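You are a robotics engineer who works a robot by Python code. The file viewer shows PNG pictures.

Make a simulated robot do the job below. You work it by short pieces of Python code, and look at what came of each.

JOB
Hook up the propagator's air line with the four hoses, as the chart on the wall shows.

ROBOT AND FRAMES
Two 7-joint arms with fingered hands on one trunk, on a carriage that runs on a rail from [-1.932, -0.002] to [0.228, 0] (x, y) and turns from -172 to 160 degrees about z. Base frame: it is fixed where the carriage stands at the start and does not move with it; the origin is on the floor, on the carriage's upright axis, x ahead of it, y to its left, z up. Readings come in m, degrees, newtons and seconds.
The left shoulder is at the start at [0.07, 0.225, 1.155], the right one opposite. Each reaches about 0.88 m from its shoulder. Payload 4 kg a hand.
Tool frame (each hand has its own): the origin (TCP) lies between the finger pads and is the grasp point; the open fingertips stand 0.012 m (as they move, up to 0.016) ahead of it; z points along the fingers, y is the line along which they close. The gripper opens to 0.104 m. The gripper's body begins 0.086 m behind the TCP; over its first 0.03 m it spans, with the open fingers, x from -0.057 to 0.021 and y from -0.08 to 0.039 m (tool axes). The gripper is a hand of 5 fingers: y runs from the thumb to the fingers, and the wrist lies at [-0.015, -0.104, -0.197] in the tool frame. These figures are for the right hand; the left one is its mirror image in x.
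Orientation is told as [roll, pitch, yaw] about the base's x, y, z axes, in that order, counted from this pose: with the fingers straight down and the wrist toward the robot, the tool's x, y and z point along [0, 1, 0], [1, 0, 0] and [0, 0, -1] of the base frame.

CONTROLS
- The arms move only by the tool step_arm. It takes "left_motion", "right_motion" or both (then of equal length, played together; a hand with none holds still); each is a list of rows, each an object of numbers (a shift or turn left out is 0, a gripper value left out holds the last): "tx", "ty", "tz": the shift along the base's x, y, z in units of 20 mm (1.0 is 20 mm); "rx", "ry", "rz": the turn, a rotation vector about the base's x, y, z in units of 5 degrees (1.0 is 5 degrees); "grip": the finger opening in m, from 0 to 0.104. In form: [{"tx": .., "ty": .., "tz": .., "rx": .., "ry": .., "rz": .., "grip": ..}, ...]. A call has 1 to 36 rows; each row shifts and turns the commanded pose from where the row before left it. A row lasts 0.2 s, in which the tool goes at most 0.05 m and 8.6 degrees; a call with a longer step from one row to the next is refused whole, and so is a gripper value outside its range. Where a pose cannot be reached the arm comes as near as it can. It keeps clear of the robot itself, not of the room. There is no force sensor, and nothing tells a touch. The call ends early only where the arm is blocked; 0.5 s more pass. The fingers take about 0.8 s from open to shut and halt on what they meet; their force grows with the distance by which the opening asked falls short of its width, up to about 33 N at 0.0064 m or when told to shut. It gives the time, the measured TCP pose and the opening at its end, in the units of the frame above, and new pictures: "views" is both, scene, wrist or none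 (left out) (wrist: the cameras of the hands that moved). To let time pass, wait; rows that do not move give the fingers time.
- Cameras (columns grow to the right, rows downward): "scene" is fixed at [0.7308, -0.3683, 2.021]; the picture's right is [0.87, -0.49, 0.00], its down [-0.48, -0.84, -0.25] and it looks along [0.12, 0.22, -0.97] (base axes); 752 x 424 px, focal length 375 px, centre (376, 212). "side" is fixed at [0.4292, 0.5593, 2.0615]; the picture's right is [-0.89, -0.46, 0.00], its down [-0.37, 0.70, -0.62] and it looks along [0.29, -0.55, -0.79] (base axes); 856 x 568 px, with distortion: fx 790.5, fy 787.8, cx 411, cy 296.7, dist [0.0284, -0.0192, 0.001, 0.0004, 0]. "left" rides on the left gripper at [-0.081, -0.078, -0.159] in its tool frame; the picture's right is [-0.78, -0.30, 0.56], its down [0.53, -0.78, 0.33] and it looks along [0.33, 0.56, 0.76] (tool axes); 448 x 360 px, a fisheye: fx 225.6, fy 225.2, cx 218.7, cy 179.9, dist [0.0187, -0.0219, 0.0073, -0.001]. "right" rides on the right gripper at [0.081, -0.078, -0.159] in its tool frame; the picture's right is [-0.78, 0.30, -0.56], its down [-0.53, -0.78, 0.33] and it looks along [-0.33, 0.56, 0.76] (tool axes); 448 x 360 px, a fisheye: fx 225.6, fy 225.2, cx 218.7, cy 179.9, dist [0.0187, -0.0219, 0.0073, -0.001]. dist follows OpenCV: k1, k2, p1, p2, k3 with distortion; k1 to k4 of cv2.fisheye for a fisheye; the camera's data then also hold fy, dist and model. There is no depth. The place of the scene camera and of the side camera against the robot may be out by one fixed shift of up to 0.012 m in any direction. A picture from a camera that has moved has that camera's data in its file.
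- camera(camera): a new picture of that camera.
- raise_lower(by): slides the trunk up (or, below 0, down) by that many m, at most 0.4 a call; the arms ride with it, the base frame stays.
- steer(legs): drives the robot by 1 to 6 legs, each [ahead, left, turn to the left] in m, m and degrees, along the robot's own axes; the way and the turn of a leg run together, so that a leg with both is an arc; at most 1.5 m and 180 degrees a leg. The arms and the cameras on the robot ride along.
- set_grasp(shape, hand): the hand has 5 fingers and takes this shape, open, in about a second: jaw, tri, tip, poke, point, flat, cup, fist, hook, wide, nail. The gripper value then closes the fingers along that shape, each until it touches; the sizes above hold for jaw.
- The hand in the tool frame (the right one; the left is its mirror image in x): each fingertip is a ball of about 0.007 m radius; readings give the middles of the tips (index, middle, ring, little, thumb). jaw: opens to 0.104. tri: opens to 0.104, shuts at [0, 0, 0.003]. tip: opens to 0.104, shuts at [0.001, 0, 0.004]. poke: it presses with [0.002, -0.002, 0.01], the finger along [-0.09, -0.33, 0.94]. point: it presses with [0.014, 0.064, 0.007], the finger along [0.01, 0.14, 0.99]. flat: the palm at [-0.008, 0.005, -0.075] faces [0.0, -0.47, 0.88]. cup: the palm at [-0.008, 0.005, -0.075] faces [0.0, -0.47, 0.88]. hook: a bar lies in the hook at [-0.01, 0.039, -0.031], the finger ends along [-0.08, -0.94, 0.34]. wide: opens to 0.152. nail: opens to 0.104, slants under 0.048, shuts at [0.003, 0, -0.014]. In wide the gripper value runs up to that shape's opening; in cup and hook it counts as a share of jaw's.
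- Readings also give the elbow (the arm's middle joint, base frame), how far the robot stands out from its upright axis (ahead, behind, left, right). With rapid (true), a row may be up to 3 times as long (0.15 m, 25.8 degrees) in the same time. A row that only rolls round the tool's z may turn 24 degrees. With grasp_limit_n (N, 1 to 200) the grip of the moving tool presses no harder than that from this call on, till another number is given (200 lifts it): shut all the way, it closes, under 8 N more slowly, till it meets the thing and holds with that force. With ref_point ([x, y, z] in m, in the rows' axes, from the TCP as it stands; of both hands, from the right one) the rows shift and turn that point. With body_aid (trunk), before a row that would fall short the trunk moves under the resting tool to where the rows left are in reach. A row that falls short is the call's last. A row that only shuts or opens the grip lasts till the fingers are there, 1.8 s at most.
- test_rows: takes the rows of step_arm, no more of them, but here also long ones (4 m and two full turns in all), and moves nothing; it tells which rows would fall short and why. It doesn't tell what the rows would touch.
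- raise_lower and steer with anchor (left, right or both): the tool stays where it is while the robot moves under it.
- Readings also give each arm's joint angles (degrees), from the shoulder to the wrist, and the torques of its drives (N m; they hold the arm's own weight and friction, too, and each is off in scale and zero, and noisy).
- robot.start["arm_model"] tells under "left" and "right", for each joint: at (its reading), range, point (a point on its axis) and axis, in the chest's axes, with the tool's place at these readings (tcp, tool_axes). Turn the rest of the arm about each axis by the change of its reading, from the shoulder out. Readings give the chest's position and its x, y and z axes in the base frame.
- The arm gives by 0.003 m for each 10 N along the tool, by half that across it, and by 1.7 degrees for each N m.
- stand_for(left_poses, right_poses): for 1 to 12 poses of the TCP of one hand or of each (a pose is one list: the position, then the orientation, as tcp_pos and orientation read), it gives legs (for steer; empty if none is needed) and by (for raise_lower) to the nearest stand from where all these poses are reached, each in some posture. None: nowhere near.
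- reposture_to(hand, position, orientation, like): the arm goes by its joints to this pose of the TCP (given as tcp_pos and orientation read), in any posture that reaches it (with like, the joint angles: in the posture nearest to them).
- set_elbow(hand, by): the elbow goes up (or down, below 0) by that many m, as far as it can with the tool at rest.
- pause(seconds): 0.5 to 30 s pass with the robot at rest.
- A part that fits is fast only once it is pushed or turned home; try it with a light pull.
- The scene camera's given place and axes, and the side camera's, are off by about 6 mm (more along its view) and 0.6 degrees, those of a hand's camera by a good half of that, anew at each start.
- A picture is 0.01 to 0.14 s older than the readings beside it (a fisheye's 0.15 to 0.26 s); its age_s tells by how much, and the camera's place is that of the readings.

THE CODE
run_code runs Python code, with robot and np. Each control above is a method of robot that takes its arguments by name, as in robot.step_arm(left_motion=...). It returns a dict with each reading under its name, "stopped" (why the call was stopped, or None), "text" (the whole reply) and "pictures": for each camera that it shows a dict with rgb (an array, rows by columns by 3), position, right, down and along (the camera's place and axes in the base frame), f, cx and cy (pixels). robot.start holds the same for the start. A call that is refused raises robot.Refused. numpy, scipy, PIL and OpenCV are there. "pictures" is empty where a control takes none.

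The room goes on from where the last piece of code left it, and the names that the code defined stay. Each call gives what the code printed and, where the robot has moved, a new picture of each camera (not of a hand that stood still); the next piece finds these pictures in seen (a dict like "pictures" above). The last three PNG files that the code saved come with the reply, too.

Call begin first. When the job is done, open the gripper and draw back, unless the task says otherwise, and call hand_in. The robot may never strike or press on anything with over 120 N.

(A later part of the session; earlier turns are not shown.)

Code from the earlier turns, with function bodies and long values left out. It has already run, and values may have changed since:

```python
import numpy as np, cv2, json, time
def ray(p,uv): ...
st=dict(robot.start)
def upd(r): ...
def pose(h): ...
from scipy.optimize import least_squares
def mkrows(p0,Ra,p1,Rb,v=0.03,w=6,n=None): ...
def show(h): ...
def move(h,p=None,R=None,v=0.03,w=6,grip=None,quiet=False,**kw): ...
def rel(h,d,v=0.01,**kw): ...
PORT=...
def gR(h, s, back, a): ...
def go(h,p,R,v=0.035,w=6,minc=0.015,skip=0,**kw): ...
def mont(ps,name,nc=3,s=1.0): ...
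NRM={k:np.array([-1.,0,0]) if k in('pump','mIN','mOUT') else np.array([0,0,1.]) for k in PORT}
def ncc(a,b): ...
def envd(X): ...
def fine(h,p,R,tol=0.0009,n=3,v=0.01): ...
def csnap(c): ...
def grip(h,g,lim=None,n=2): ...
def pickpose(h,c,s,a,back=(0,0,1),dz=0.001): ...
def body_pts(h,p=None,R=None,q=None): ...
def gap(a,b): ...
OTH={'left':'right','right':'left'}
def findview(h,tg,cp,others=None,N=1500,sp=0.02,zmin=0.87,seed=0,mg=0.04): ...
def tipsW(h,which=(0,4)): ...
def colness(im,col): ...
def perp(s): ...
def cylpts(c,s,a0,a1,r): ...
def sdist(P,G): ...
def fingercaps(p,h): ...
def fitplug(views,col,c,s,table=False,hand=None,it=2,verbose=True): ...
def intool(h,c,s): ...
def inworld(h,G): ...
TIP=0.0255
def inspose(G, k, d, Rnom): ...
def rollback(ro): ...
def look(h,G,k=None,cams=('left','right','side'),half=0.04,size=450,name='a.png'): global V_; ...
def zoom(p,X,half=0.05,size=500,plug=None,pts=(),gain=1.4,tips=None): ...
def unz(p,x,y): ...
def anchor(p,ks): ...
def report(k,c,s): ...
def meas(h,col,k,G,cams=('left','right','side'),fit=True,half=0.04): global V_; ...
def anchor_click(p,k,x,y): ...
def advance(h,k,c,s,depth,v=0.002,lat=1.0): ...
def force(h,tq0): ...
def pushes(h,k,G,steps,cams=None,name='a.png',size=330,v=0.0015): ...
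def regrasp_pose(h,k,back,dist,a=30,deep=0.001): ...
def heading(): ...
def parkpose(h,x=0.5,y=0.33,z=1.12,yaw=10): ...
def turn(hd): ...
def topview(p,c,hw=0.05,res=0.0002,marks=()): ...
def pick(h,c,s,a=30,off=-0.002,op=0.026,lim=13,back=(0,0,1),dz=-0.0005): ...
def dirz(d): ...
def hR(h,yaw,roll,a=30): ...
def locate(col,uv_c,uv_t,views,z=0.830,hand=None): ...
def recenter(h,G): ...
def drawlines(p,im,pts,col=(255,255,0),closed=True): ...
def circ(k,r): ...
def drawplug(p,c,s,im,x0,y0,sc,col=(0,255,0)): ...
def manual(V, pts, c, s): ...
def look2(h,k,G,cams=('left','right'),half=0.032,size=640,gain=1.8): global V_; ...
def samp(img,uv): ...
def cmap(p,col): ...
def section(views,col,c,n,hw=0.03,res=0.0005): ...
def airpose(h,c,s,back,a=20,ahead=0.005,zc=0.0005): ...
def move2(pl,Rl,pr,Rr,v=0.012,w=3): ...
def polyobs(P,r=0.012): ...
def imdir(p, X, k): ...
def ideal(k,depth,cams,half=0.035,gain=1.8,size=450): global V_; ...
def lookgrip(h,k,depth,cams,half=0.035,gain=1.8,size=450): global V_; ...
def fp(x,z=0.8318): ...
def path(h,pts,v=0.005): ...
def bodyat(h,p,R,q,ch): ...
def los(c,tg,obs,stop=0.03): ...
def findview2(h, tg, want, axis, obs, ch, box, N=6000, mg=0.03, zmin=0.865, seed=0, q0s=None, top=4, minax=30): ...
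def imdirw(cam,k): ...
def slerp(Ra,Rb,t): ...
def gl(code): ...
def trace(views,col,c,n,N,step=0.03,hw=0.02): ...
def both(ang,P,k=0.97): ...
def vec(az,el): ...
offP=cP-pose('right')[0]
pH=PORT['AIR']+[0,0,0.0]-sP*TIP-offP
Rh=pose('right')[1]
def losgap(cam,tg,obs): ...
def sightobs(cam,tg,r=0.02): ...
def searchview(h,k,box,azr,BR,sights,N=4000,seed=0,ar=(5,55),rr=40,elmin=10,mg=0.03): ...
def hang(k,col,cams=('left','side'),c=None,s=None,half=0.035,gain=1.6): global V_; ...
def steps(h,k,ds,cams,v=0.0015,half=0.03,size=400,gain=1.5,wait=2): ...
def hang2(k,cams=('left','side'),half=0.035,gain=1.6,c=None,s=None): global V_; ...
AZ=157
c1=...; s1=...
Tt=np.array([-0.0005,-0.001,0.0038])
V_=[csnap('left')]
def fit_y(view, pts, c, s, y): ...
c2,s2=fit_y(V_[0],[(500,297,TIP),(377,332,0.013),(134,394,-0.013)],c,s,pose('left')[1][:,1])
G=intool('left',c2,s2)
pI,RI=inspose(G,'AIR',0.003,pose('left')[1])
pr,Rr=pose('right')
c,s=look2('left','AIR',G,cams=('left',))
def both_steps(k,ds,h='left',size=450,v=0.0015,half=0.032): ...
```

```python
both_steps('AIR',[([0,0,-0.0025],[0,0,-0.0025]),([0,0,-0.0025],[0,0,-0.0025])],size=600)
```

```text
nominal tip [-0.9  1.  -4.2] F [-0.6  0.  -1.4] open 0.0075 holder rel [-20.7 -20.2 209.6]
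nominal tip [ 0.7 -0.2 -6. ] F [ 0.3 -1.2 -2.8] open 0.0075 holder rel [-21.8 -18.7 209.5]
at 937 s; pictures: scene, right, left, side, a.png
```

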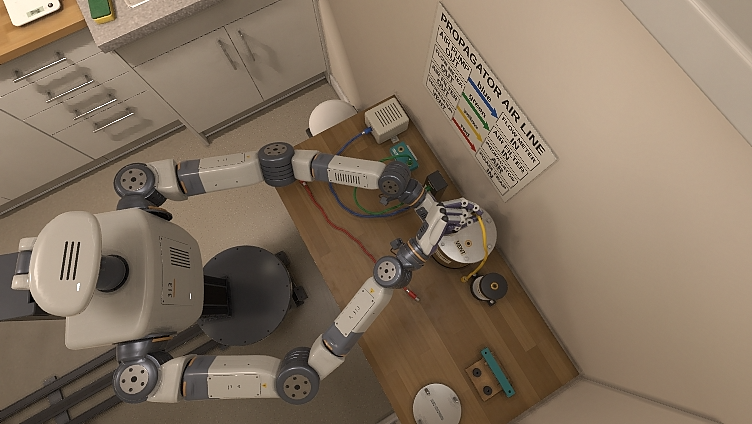

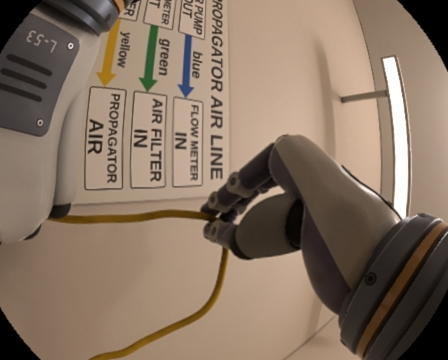

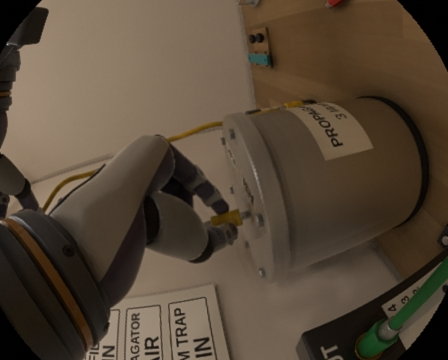

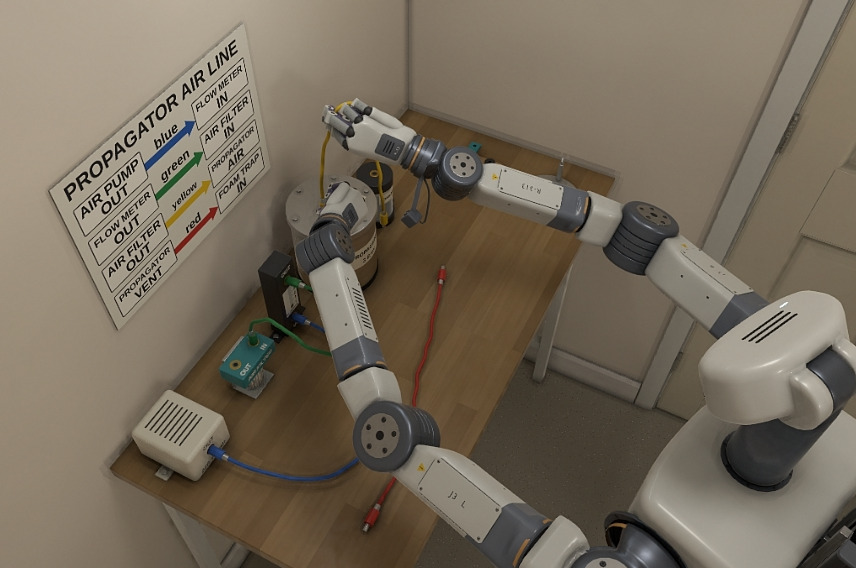

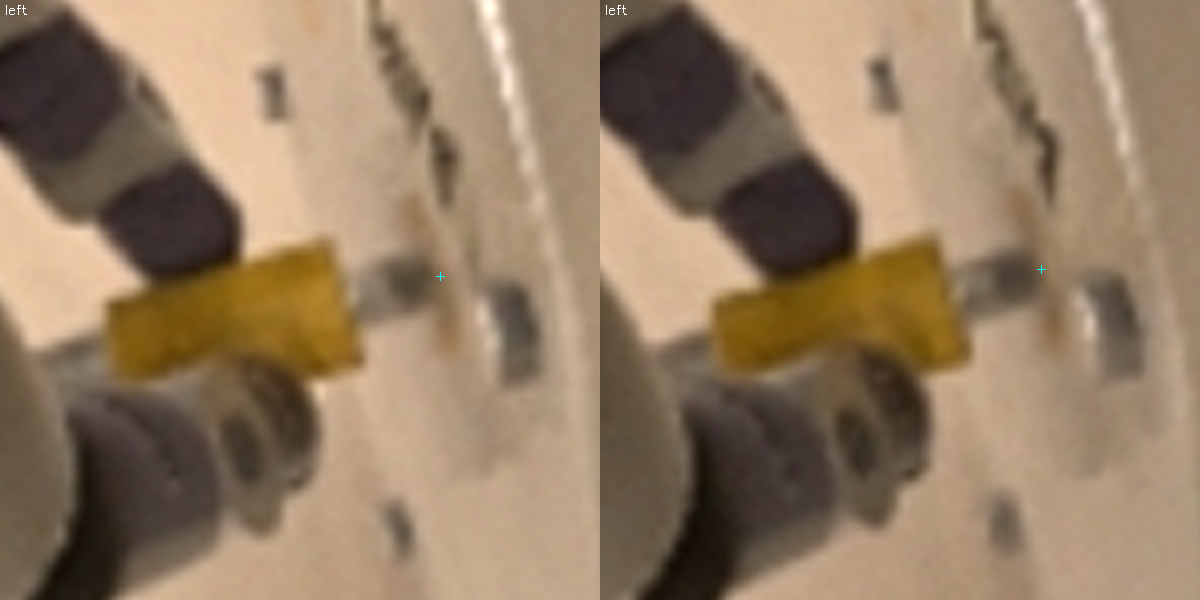

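```python
T=np.array(tipsW('left')); m_=T.mean(0)-PORT['AIR']; y_=pose('left')[1][:,1]; print(np.round(m_*1000,1),'depth dir',round(-m_@dirz(AZ)*1000,1),'toward index',round(m_@dirz(AZ+90)*1000,1))
v_=csnap('left'); mm=PORT['AIR']+[0,0,0.02]; zoom(v_,mm,0.032,640)
V_=[v_]; c0=PORT['AIR']+[0,0,TIP-0.004]
im=zoom(v_,mm,0.032,800,(c0,np.array([0,0,-1.])),[PORT['AIR']]+list(T),gain=1.8); drawlines(v_,im,[PORT['AIR']+dirz(a)*0.0095 for a in range(0,361,20)],(0,255,0),False)
mont([im,zoom(v_,mm,0.032,800,gain=1.8)],'a.png',2)
```

```text
[ 0.  -1.  23.6] depth dir 0.4 toward index 0.9
at 937 s; pictures: a.png
```

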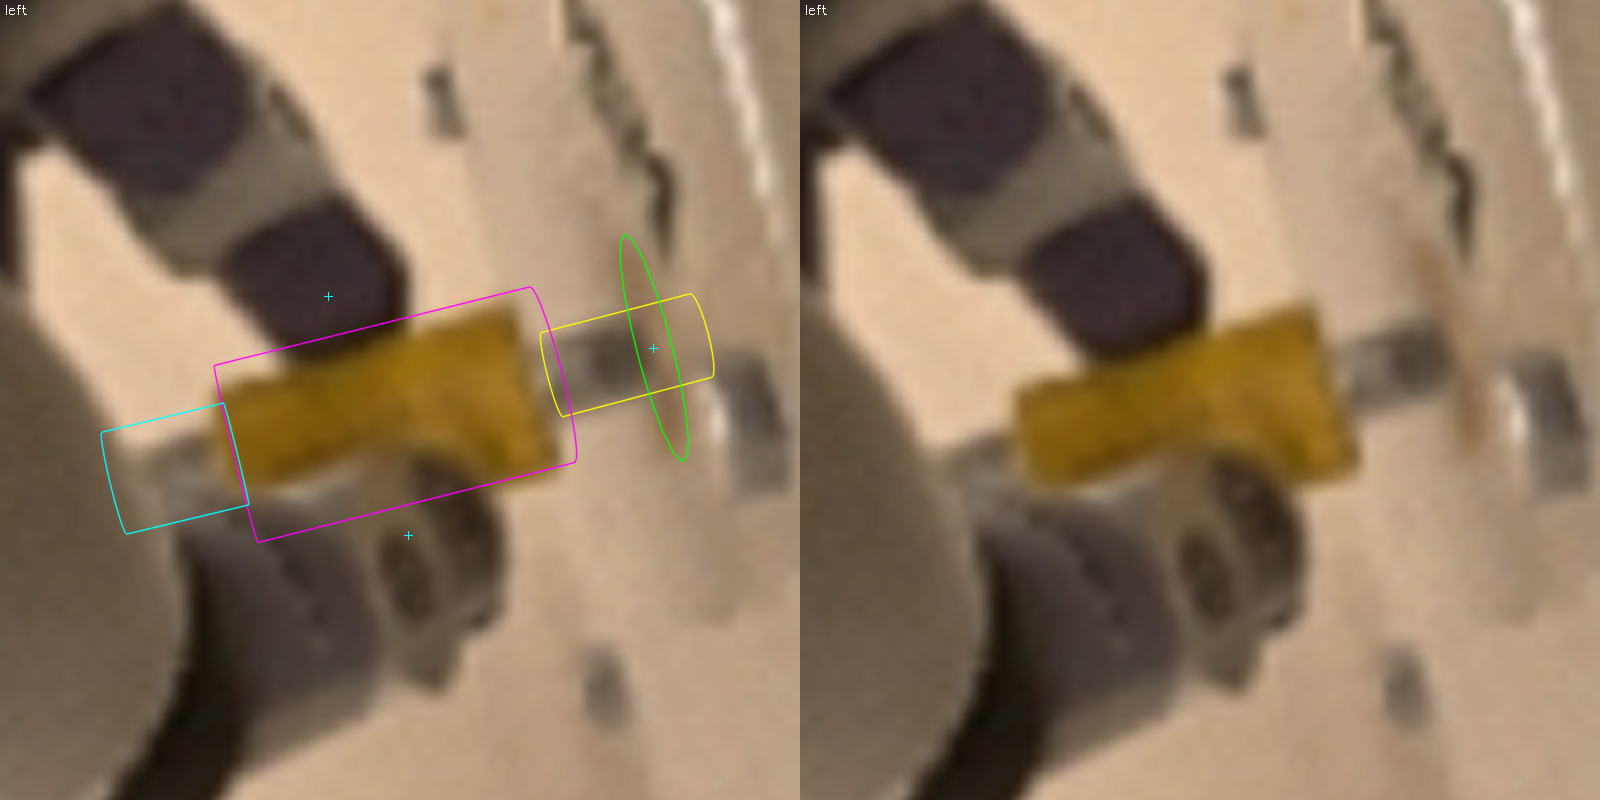

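```python
grip('left',0,lim=10); grip('left',0,lim=14)
G=intool('left',PORT['AIR']+[0,0,TIP-0.0035],[0,0,-1])
d_=dirz(AZ+90)*0.0008
both_steps('AIR',[(d_+[0,0,-0.0015],[0,0,0.0]),([0,0,-0.002],[0,0,-0.0015])],size=600)
```

```text
left opening 0.0075 tips [-0.0006, 0.0097, 0.0039] [0.0085, -0.0031, -0.0585] [-0.0006, -0.0121, 0.0028]
left opening 0.0001 tips [-0.0023, 0.0029, 0.004] [0.0085, -0.0043, -0.0505] [0.0024, -0.0048, 0.0021]
nominal tip [-0.9  0.6 -5.5] F [ 0.3  0.4 -0.6] open 0.0001 holder rel [-19.  -19.9 208.3]
nominal tip [ 1.8 -1.7 -7.3] F [-0.3  0.3 -0.1] open 0.0001 holder rel [-22.9 -17.  208.5]
at 944 s; pictures: scene, left, side, a.png
```

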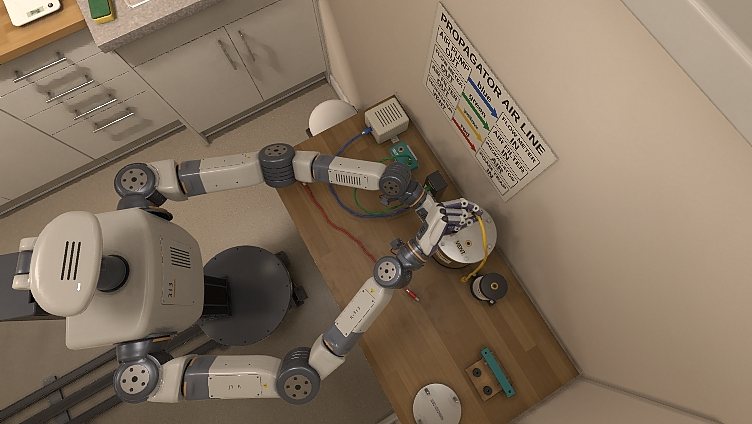

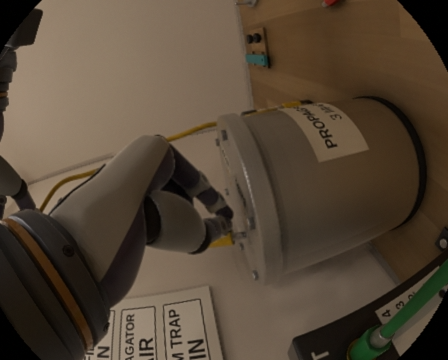

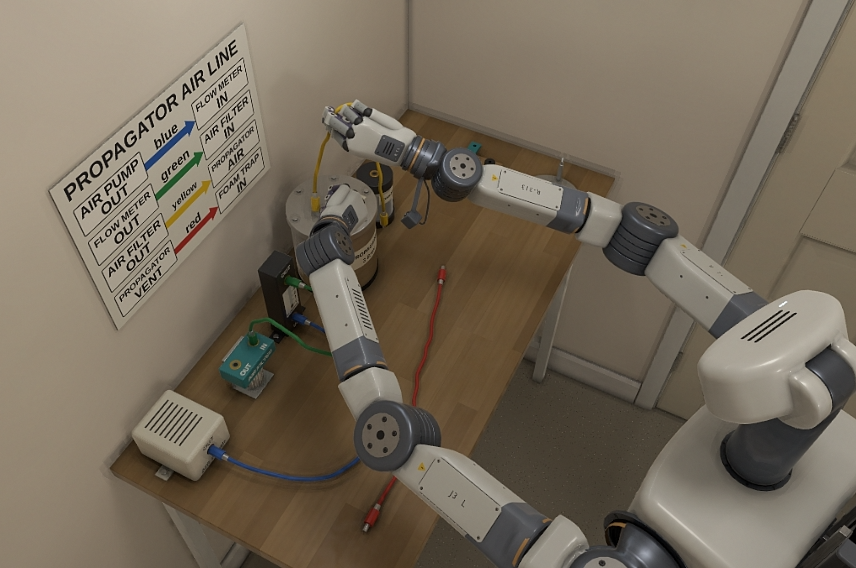

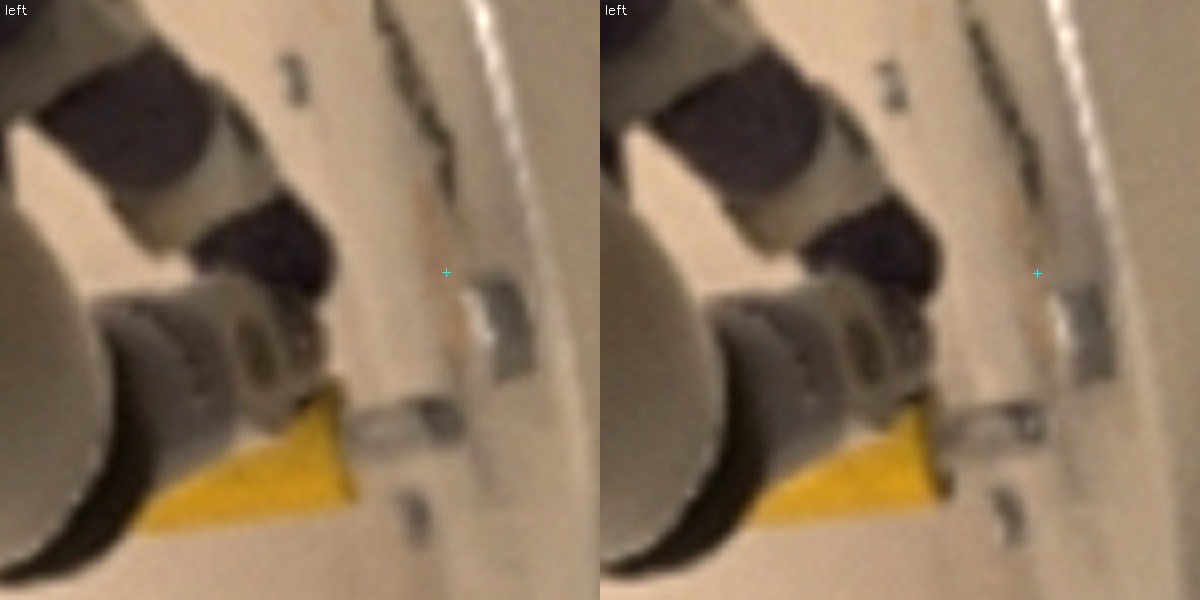

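```python
p,R=pose('left'); go('left',p+dirz(AZ)*0.025+[0,0,0.02],R,v=0.005,minc=0.008)
go('right',pH+[0,0,0.014],Rh,v=0.002)
go('left',[0.995,-0.235,1.066],gR('left',[0,0,-1],dirz(AZ),19),v=0.006,w=2,grip=0.03)
upd(robot.pause(seconds=5))
hang2('AIR')
```

```text
left [ 1.0137 -0.271   1.0405] [60.0, -4.0, -112.6] open 0.0001 q [80.2, 12.7, -59.5, 50.5, 84.1, -37.9, -88.6] elb [0.698, 0.129, 1.0723] chest [0.2228, 0.0007, 1.1179]
   err mm [-0.2  2.   0.7] deg [0. 0. 0.]
right [ 1.0172 -0.3022  1.2477] [-89.2, -34.9, 68.6] open 0.0 q [88.7, 14.2, -69.4, 57.2, -32.4, -10.4, 46.2] elb [0.5068, -0.411, 1.1183] chest [0.2228, 0.0007, 1.1179]
   err mm [ 0.1 -0.4 -0.3] deg [ 0.09 -0.04 -0.  ]
left [ 0.9938 -0.2346  1.0673] [71.0, -0.1, -113.1] open 0.0296 q [77.2, 23.3, -61.5, 70.1, 71.7, -32.2, -79.7] elb [0.7019, 0.1906, 1.0594] chest [0.2228, 0.0009, 1.1179]
   err mm [-1.2  0.4  1.3] deg [-0.09  0.04 -0.1 ]
at 957 s; pictures: scene, right, left, side, a.png
```

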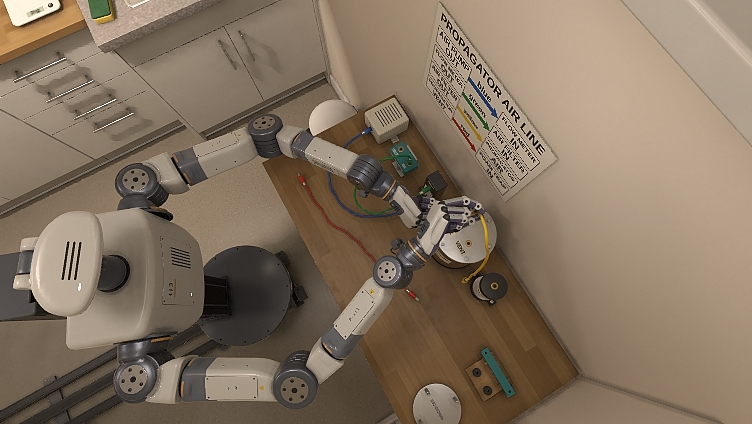

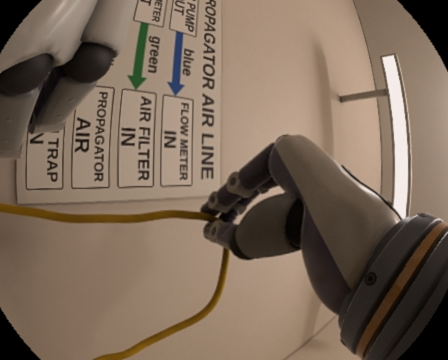

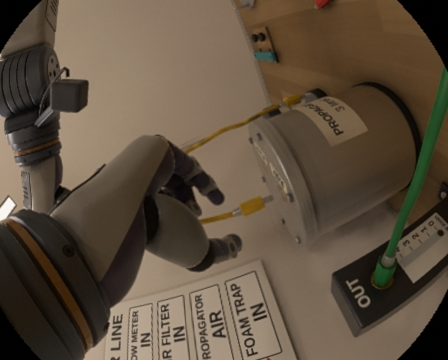

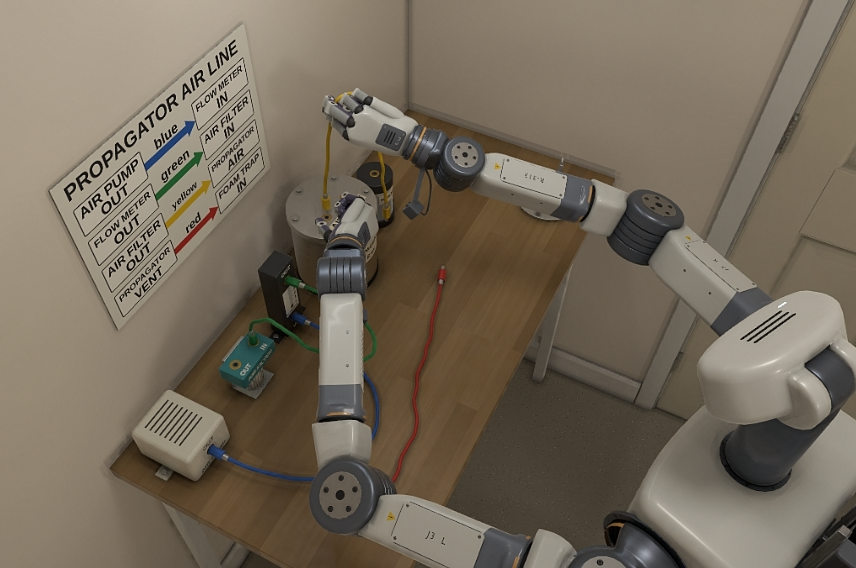

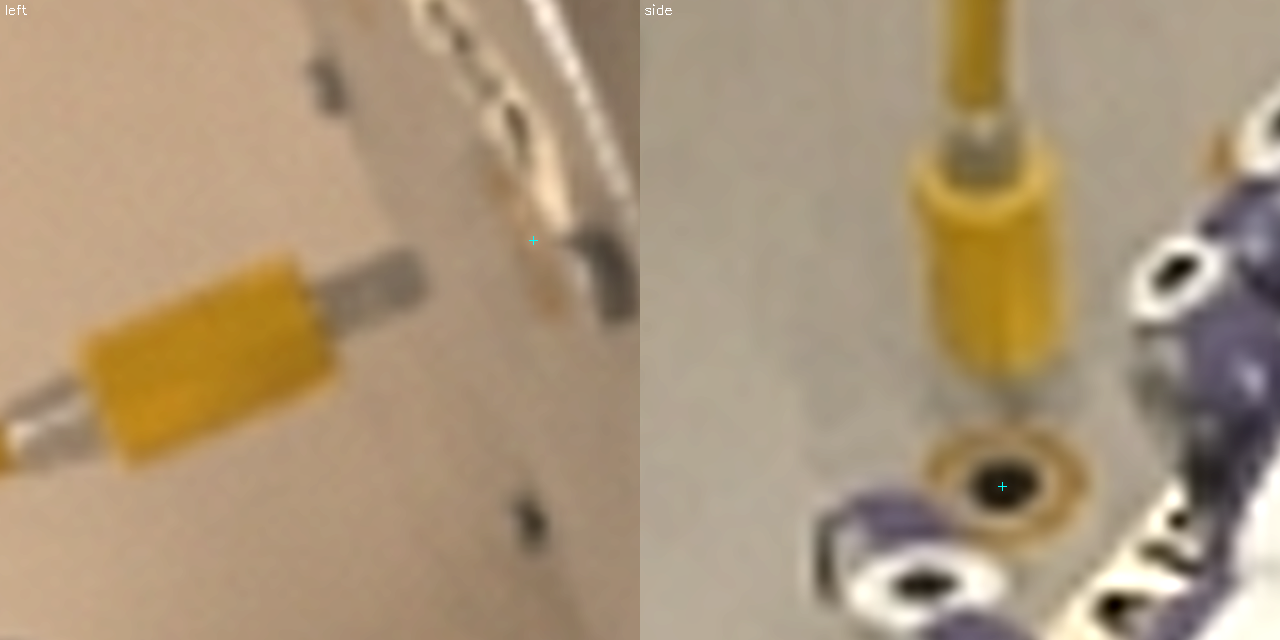

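```python
anchor_click(V_[0],'AIR',527,240); anchor_click(V_[1],'AIR',363,484)
c1,s1=manual(V_,[(0,423,274,TIP),(0,315,312,0.013),(0,103,408,-0.013),(0,8,448,-0.023),(1,345,170,-0.013),(1,362,328,0.013),(1,340,112,-0.023)],c1,s1)
report('AIR',c1,s1)
def avgtips(h,n=3):
    M=[]
    for i in range(n):
        upd(robot.step_arm(**{h+'_motion':[{'rz':0.002*(-1)**i}]})); M.append(np.mean(tipsW(h),0))
    return np.mean(M,0)
Rg=gR('left',[0,0,-1],dirz(AZ),30)
tgt=c1-s1*0.005-dirz(AZ)*0.001; pg=tgt-Rg@Tt
go('left',pg+dirz(AZ-8)*0.03+[0,0,0.004],Rg,v=0.008,w=3,grip=0.028); go('left',pg+dirz(AZ)*0.003,Rg,v=0.004); move('left',pg,Rg,v=0.002)
e=avgtips('left')-tgt; print('err',np.round(e*1000,1),'deep by',round(-e@dirz(AZ)*1000,1))
V_=[csnap('left')]; T=tipsW('left')
mont([zoom(p,c1,0.04,640,(c1,s1),[PORT['AIR']]+T,gain=1.6) for p in V_],'a.png',1)
```

```text
manual [ 1.0372 -0.2813  1.0378] [ 0.0389 -0.0347 -0.9986] tip [ 1.0382 -0.2821  1.0123] res 0.71
tip rel port mm [-0.9 -1.4 12.5] depth -12.5 angle 3.0 s [ 0.0389 -0.0347 -0.9986]
left [ 1.0084 -0.2666  1.0487] [60.3, -0.2, -113.2] open 0.0283 q [81.7, 13.4, -60.7, 52.2, 81.4, -40.6, -87.0] elb [0.7017, 0.1337, 1.0785] chest [0.2229, 0.0008, 1.1179]
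   err mm [-0.6 -0.8 -0.4] deg [-0.3 -0.2 -0.2]
left [ 1.0339 -0.2806  1.0436] [59.7, 0.4, -112.7] open 0.0283 q [83.7, 6.5, -57.8, 37.8, 85.6, -41.3, -97.8] elb [0.6914, 0.0906, 1.0928] chest [0.2228, 0.0007, 1.1179]
   err mm [ 1.9 -0.6 -1.5] deg [0.49 0.12 0.3 ]
left [ 1.0322 -0.279   1.0459] [59.9, 0.0, -113.1] open 0.0283 q [83.9, 6.1, -56.9, 36.5, 86.7, -41.7, -99.6] elb [0.6915, 0.0861, 1.0903] chest [0.2228, 0.0005, 1.1179]
   err mm [-2.5  2.2  0.8] deg [ 0.04  0.09 -0.1 ]
err [-2.6  1.   1.6] deep by -2.8
at 963 s; pictures: scene, left, side, a.png
```

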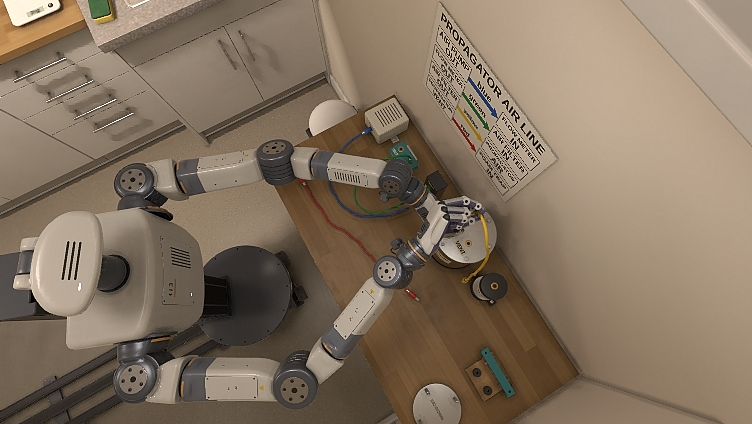

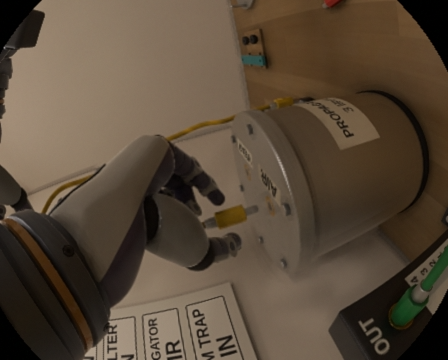

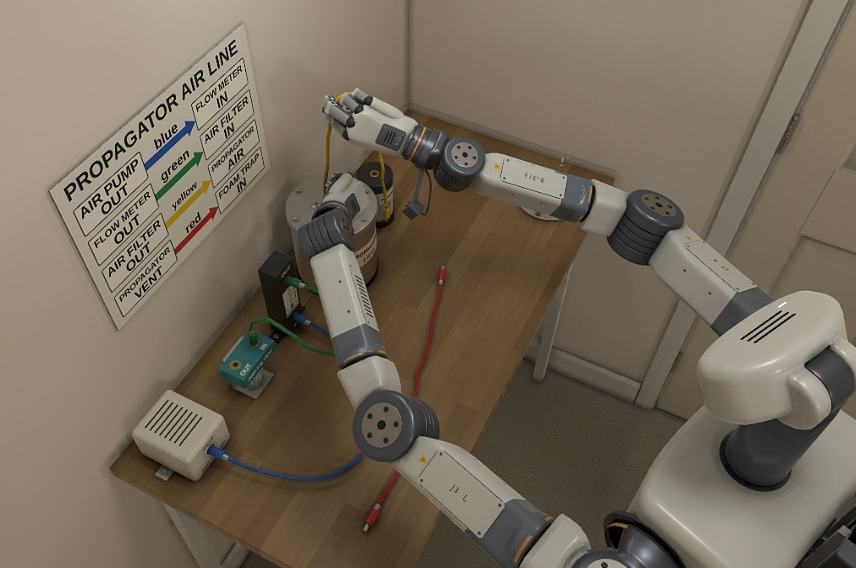

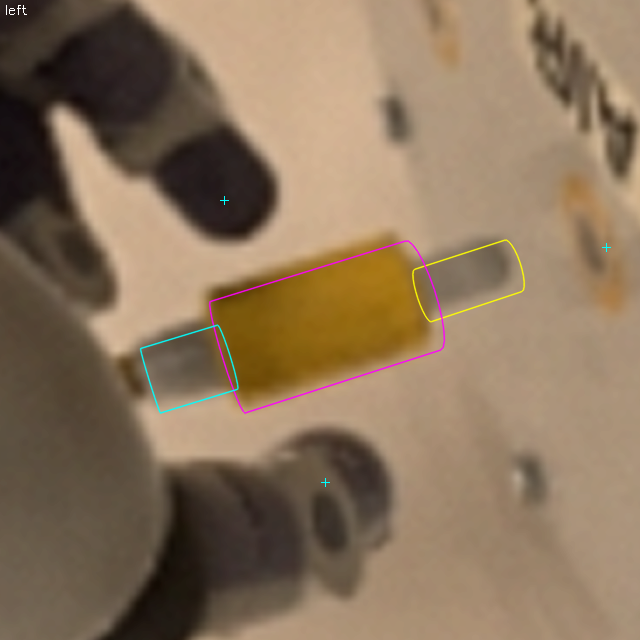

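```python
rel('left',-dirz(AZ)*0.0022+[0,0,-0.001],v=0.002)
e=avgtips('left',2)-tgt; print('err',np.round(e*1000,1),'deep by',round(-e@dirz(AZ)*1000,1))
grip('left',0,lim=6,n=4)
def cue(h,name='a.png',k=None):
    # fixed crop in the hand camera's own picture, 10 px per mm at the pinch
    v_=csnap(h); p,R=pose(h); m=p+R@np.array([0.008*(1 if h=='right' else -1),0,0.009])
    im=zoom(v_,m,0.032,640,None,tipsW(h)+([PORT[k]] if k else []),gain=1.8); return v_,im
v_,im=cue('left',k='AIR'); V_=[v_]; mont([im],'a.png',1)
```

```text
err [ 0.1 -1.2  0.2] deep by 0.6
left opening 0.011 tips [-0.0011, 0.0127, 0.0045] [0.009, -0.0028, -0.0576] [0.0006, -0.0138, 0.0037]
at 966 s; pictures: scene, left, side, a.png
```

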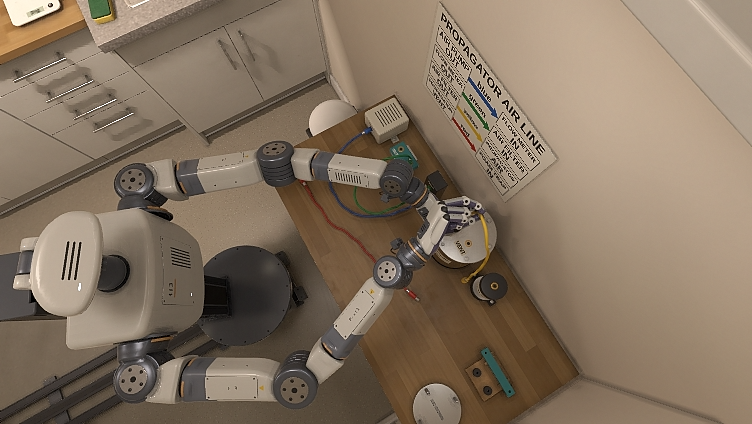

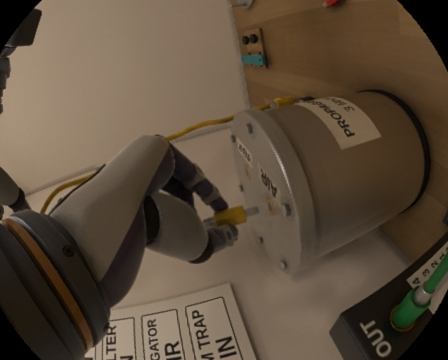

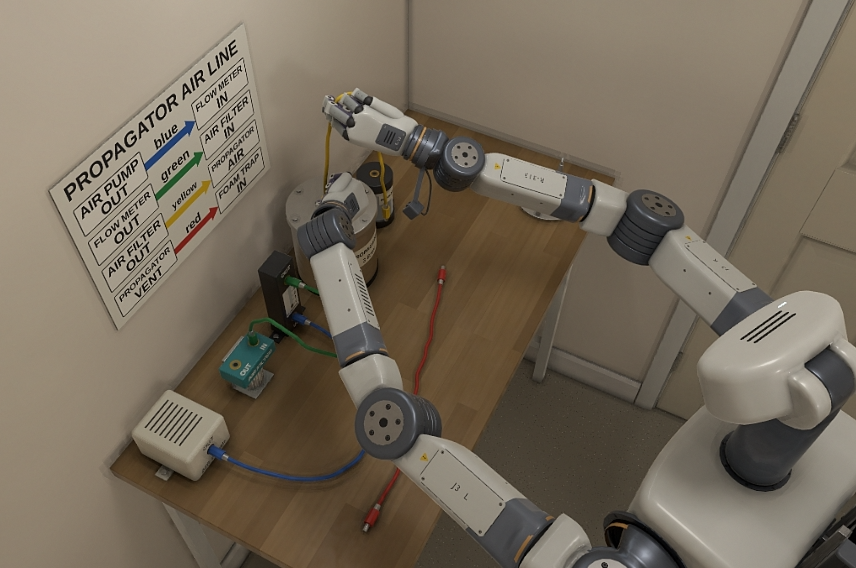

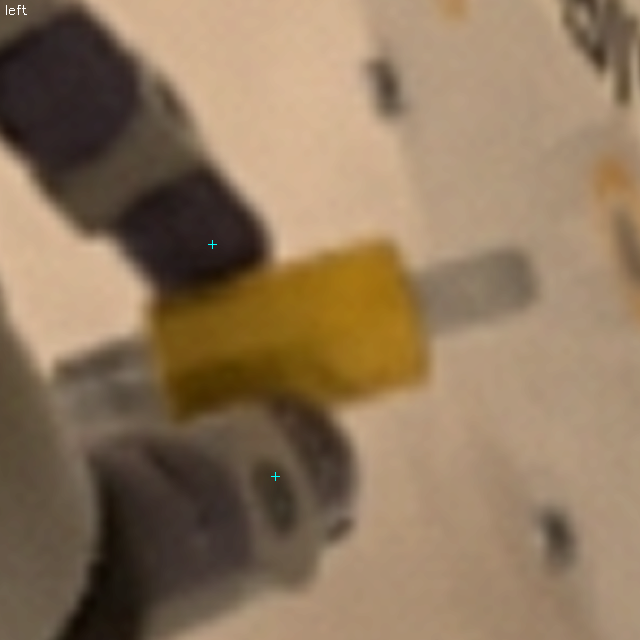

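```python
ims=[]
for f_ in [8,10,13]:
    grip('left',0,lim=f_,n=3); v_,im=cue('left',k='AIR'); ims.append(im)
    if st['left_opening']<0.005: break
V_=[v_]; mont(ims,'a.png',3,s=0.9)
```

```text
left opening 0.0103 tips [-0.0011, 0.0127, 0.0045] [0.0094, -0.0023, -0.0588] [0.0006, -0.0138, 0.0037]
left opening 0.0108 tips [-0.0011, 0.0127, 0.0045] [0.0094, -0.0023, -0.0588] [0.0006, -0.0138, 0.0037]
left opening 0.0103 tips [-0.0011, 0.0127, 0.0045] [0.0094, -0.0023, -0.0588] [0.0006, -0.0138, 0.0037]
at 969 s; pictures: scene, side, a.png
```

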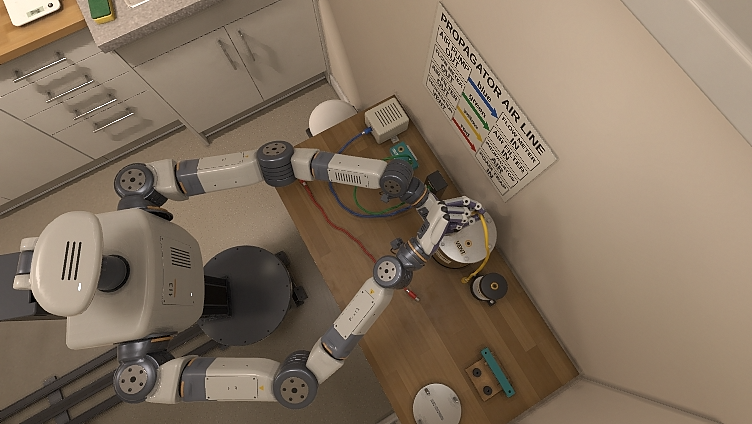

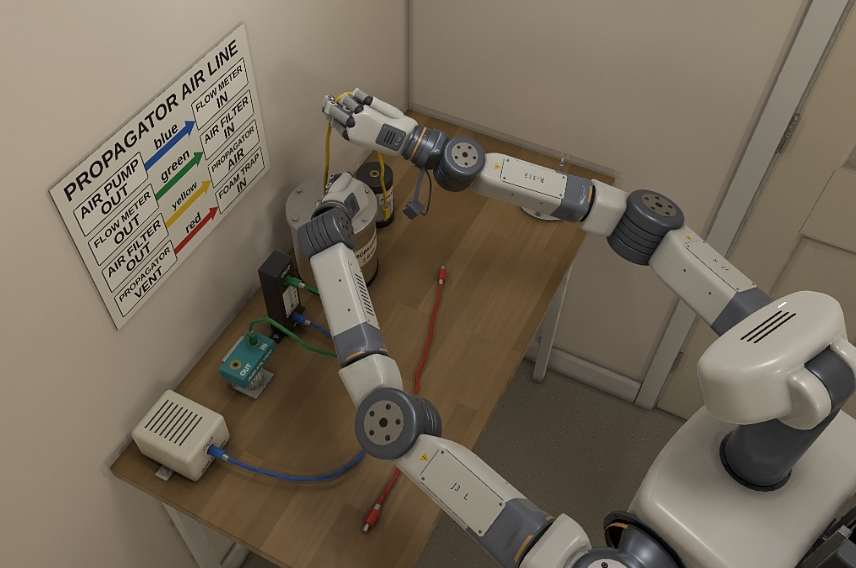

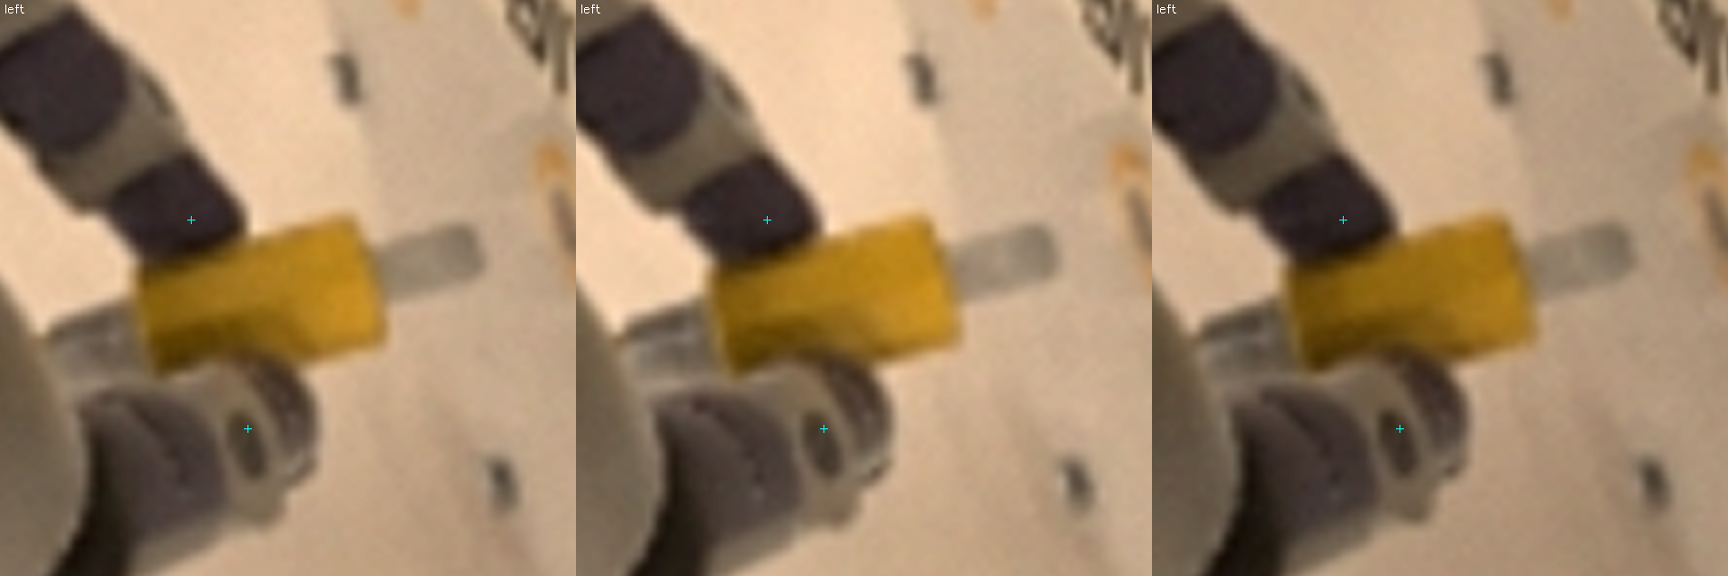

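```python
p,R=pose('left'); T=np.mean(tipsW('left'),0); s0=np.array([0,0,-1.]); s0=s1-R[:,1]*(s1@R[:,1]); s0/=np.linalg.norm(s0)
c2,s2=fit_y(V_[0],[(533,275,TIP),(411,308,0.013),(167,368,-0.013)],T+s0*0.005+dirz(AZ)*0.0005,s0,R[:,1]); report('AIR',c2,s2)
G=intool('left',c2,s2); print(G)
pI,RI=inspose(G,'AIR',0.003,R); pr,Rr=pose('right'); d_=(pI+RI@G[0])-c2
move2(pI,RI,pr+d_+[0,0,0.0005],Rr,v=0.002,w=1.5)
c,s=look2('left','AIR',G,cams=('left',)); print('holder rel',np.round((pose('right')[0]-c)*1000,1))
```

```text
fit_y [ 0.3 -1.   0.3] res 0.4
tip rel port mm [ 1.2 -1.3 12.3] depth -12.3 angle 4.0 s [ 0.0648  0.0259 -0.9976]
(array([-0.0049, -0.0003,  0.0065]), array([-0.8373, -0.0511,  0.5444]))
left [ 1.0363 -0.2801  1.0347] [56.9, -2.8, -113.2] open 0.0103 q [83.9, 4.3, -54.2, 31.5, 89.6, -43.3, -102.7] elb [0.6857, 0.0827, 1.0942] chest [0.2228, 0.0004, 1.1179]
right [ 1.0159 -0.3009  1.2397] [-89.2, -34.9, 68.5] open 0.0 q [87.2, 14.1, -68.1, 57.8, -33.7, -10.5, 45.9] elb [0.5054, -0.4123, 1.1106] chest [0.2228, 0.0004, 1.1179]
gap 0.062046401154149985
tip rel port mm [-0.3 -0.5  1.6] depth -1.6 angle 0.1 s [-0.0002  0.0025 -1.    ]
holder rel [-22.9 -19.6 212.7]
at 971 s; pictures: scene, right, left, side, a.png
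```

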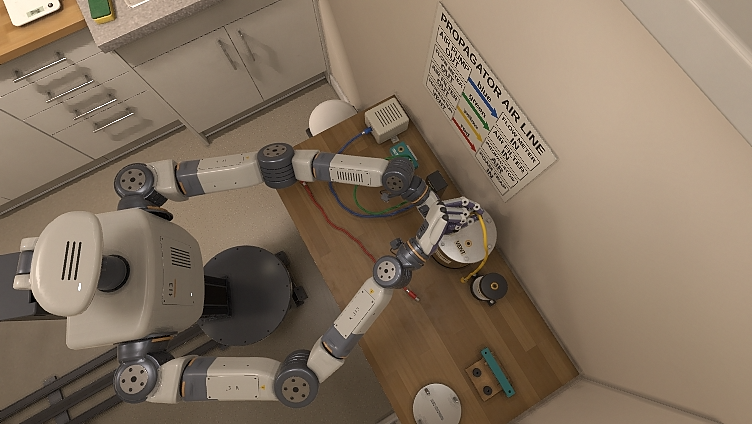

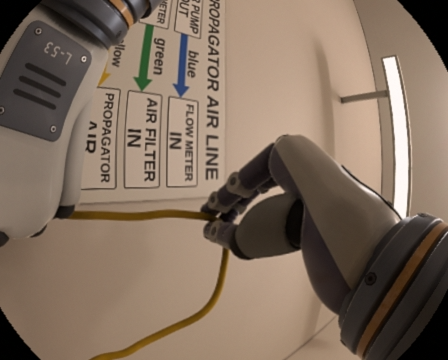

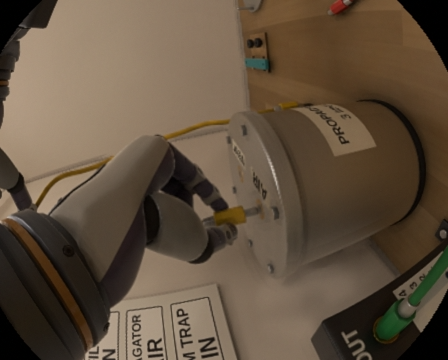

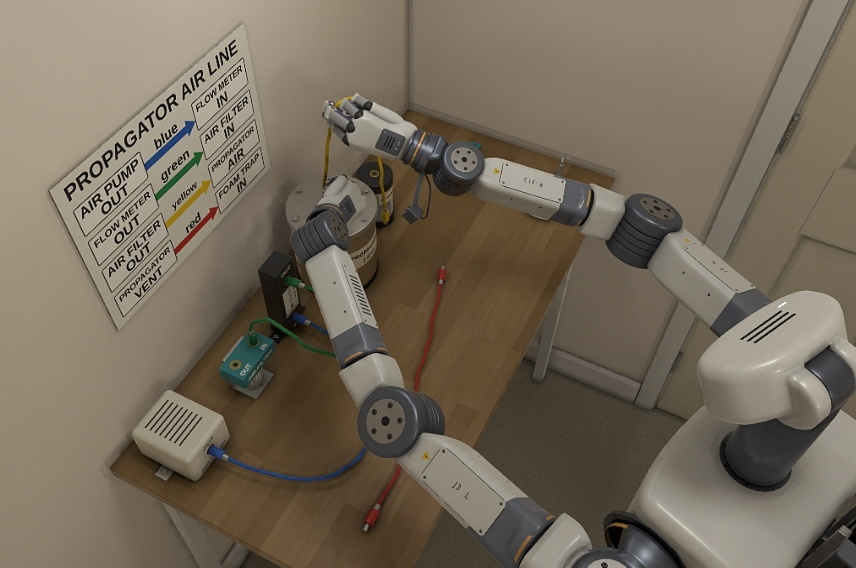

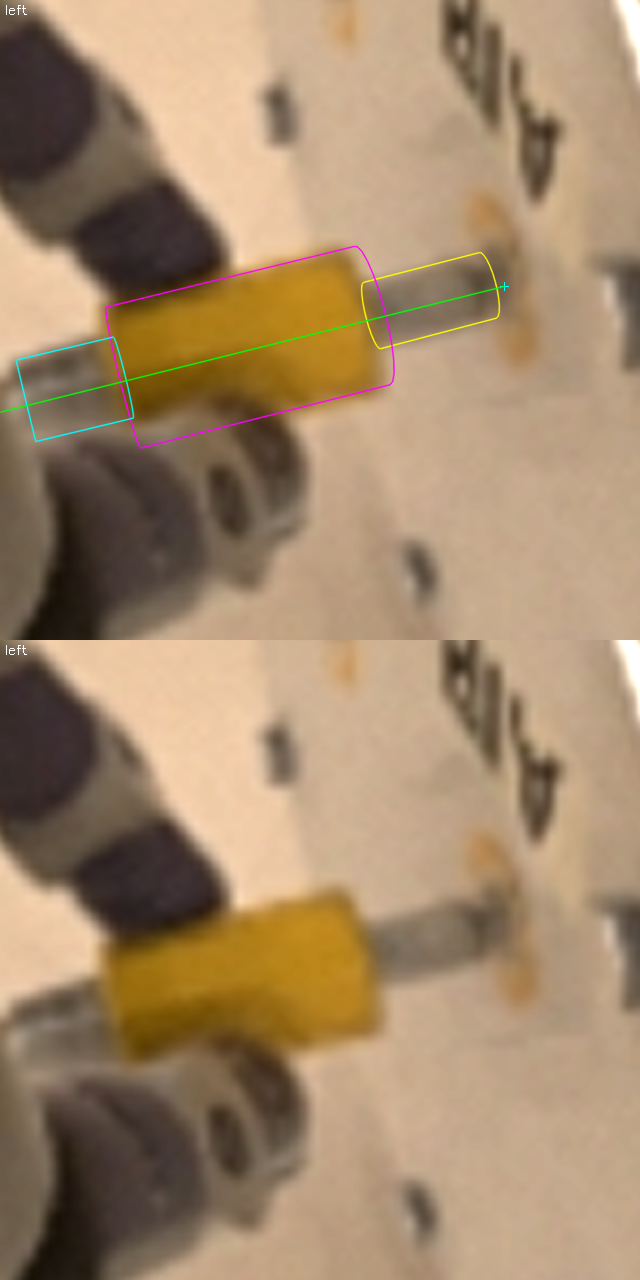

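```python
d_=dirz(AZ+90)*0.0007
both_steps('AIR',[(d_+[0,0,-0.003],[0,0,-0.0035]),([0,0,-0.0025],[0,0,-0.003]),([0,0,-0.002],[0,0,-0.002])],size=560)
```

```text
nominal tip [-0.3 -1.  -1. ] F [ 0.6 -1.1 -0.4] open 0.0103 holder rel [-19.7 -18.3 209.4]
nominal tip [ 0.9 -2.1 -3. ] F [-0.3  0.1 -0.5] open 0.0102 holder rel [-21.4 -16.4 210.6]
nominal tip [ 0.1 -1.3 -4.2] F [-0.7  0.7 -2.2] open 0.0086 holder rel [-21.8 -16.6 209.8]
at 976 s; pictures: scene, right, left, side, a.png
```

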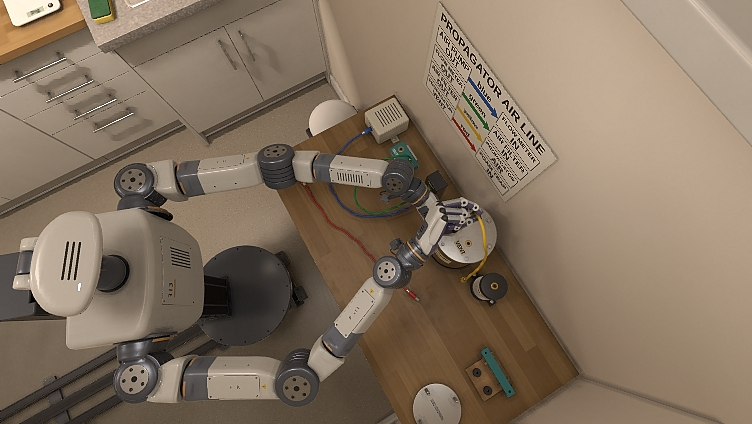

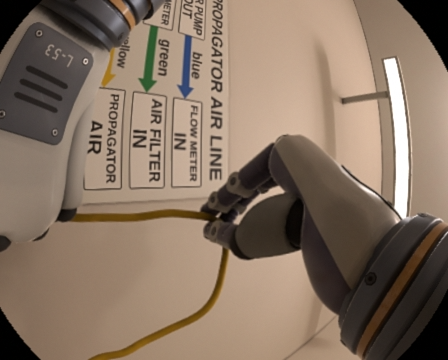

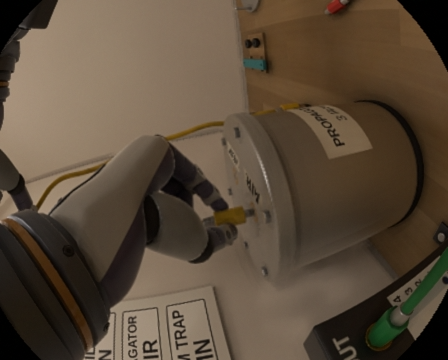

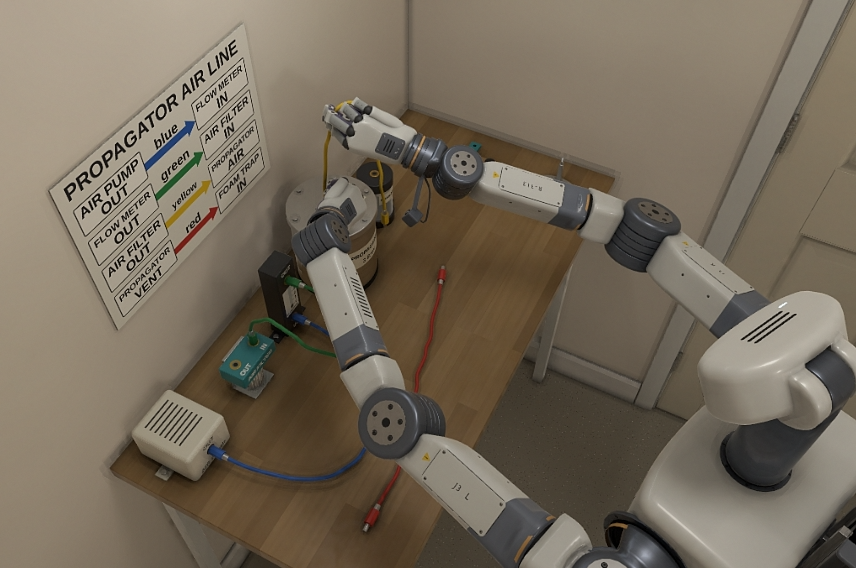

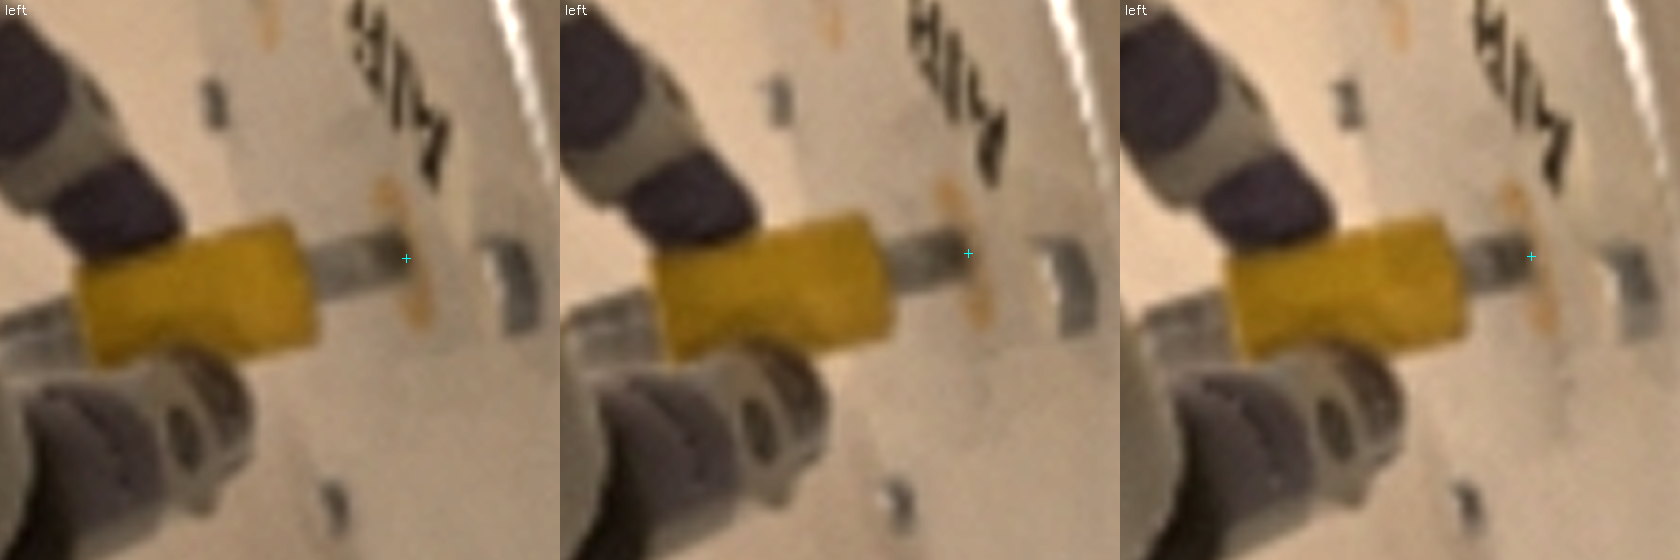

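```python
d_=-dirz(AZ+90)*0.0013
both_steps('AIR',[(d_+[0,0,-0.0005],[0,0,-0.0005]),([0,0,-0.002],[0,0,-0.002])],size=600)
```

```text
nominal tip [-2.7  0.2 -4.5] F [ 0.5 -0.  -0.9] open 0.0086 holder rel [-19.1 -18.3 210.2]
nominal tip [-0.6 -0.2 -7.6] F [-0.1  0.6 -0. ] open 0.0084 holder rel [-21.4 -18.1 210.3]
at 978 s; pictures: scene, right, side, a.png
```

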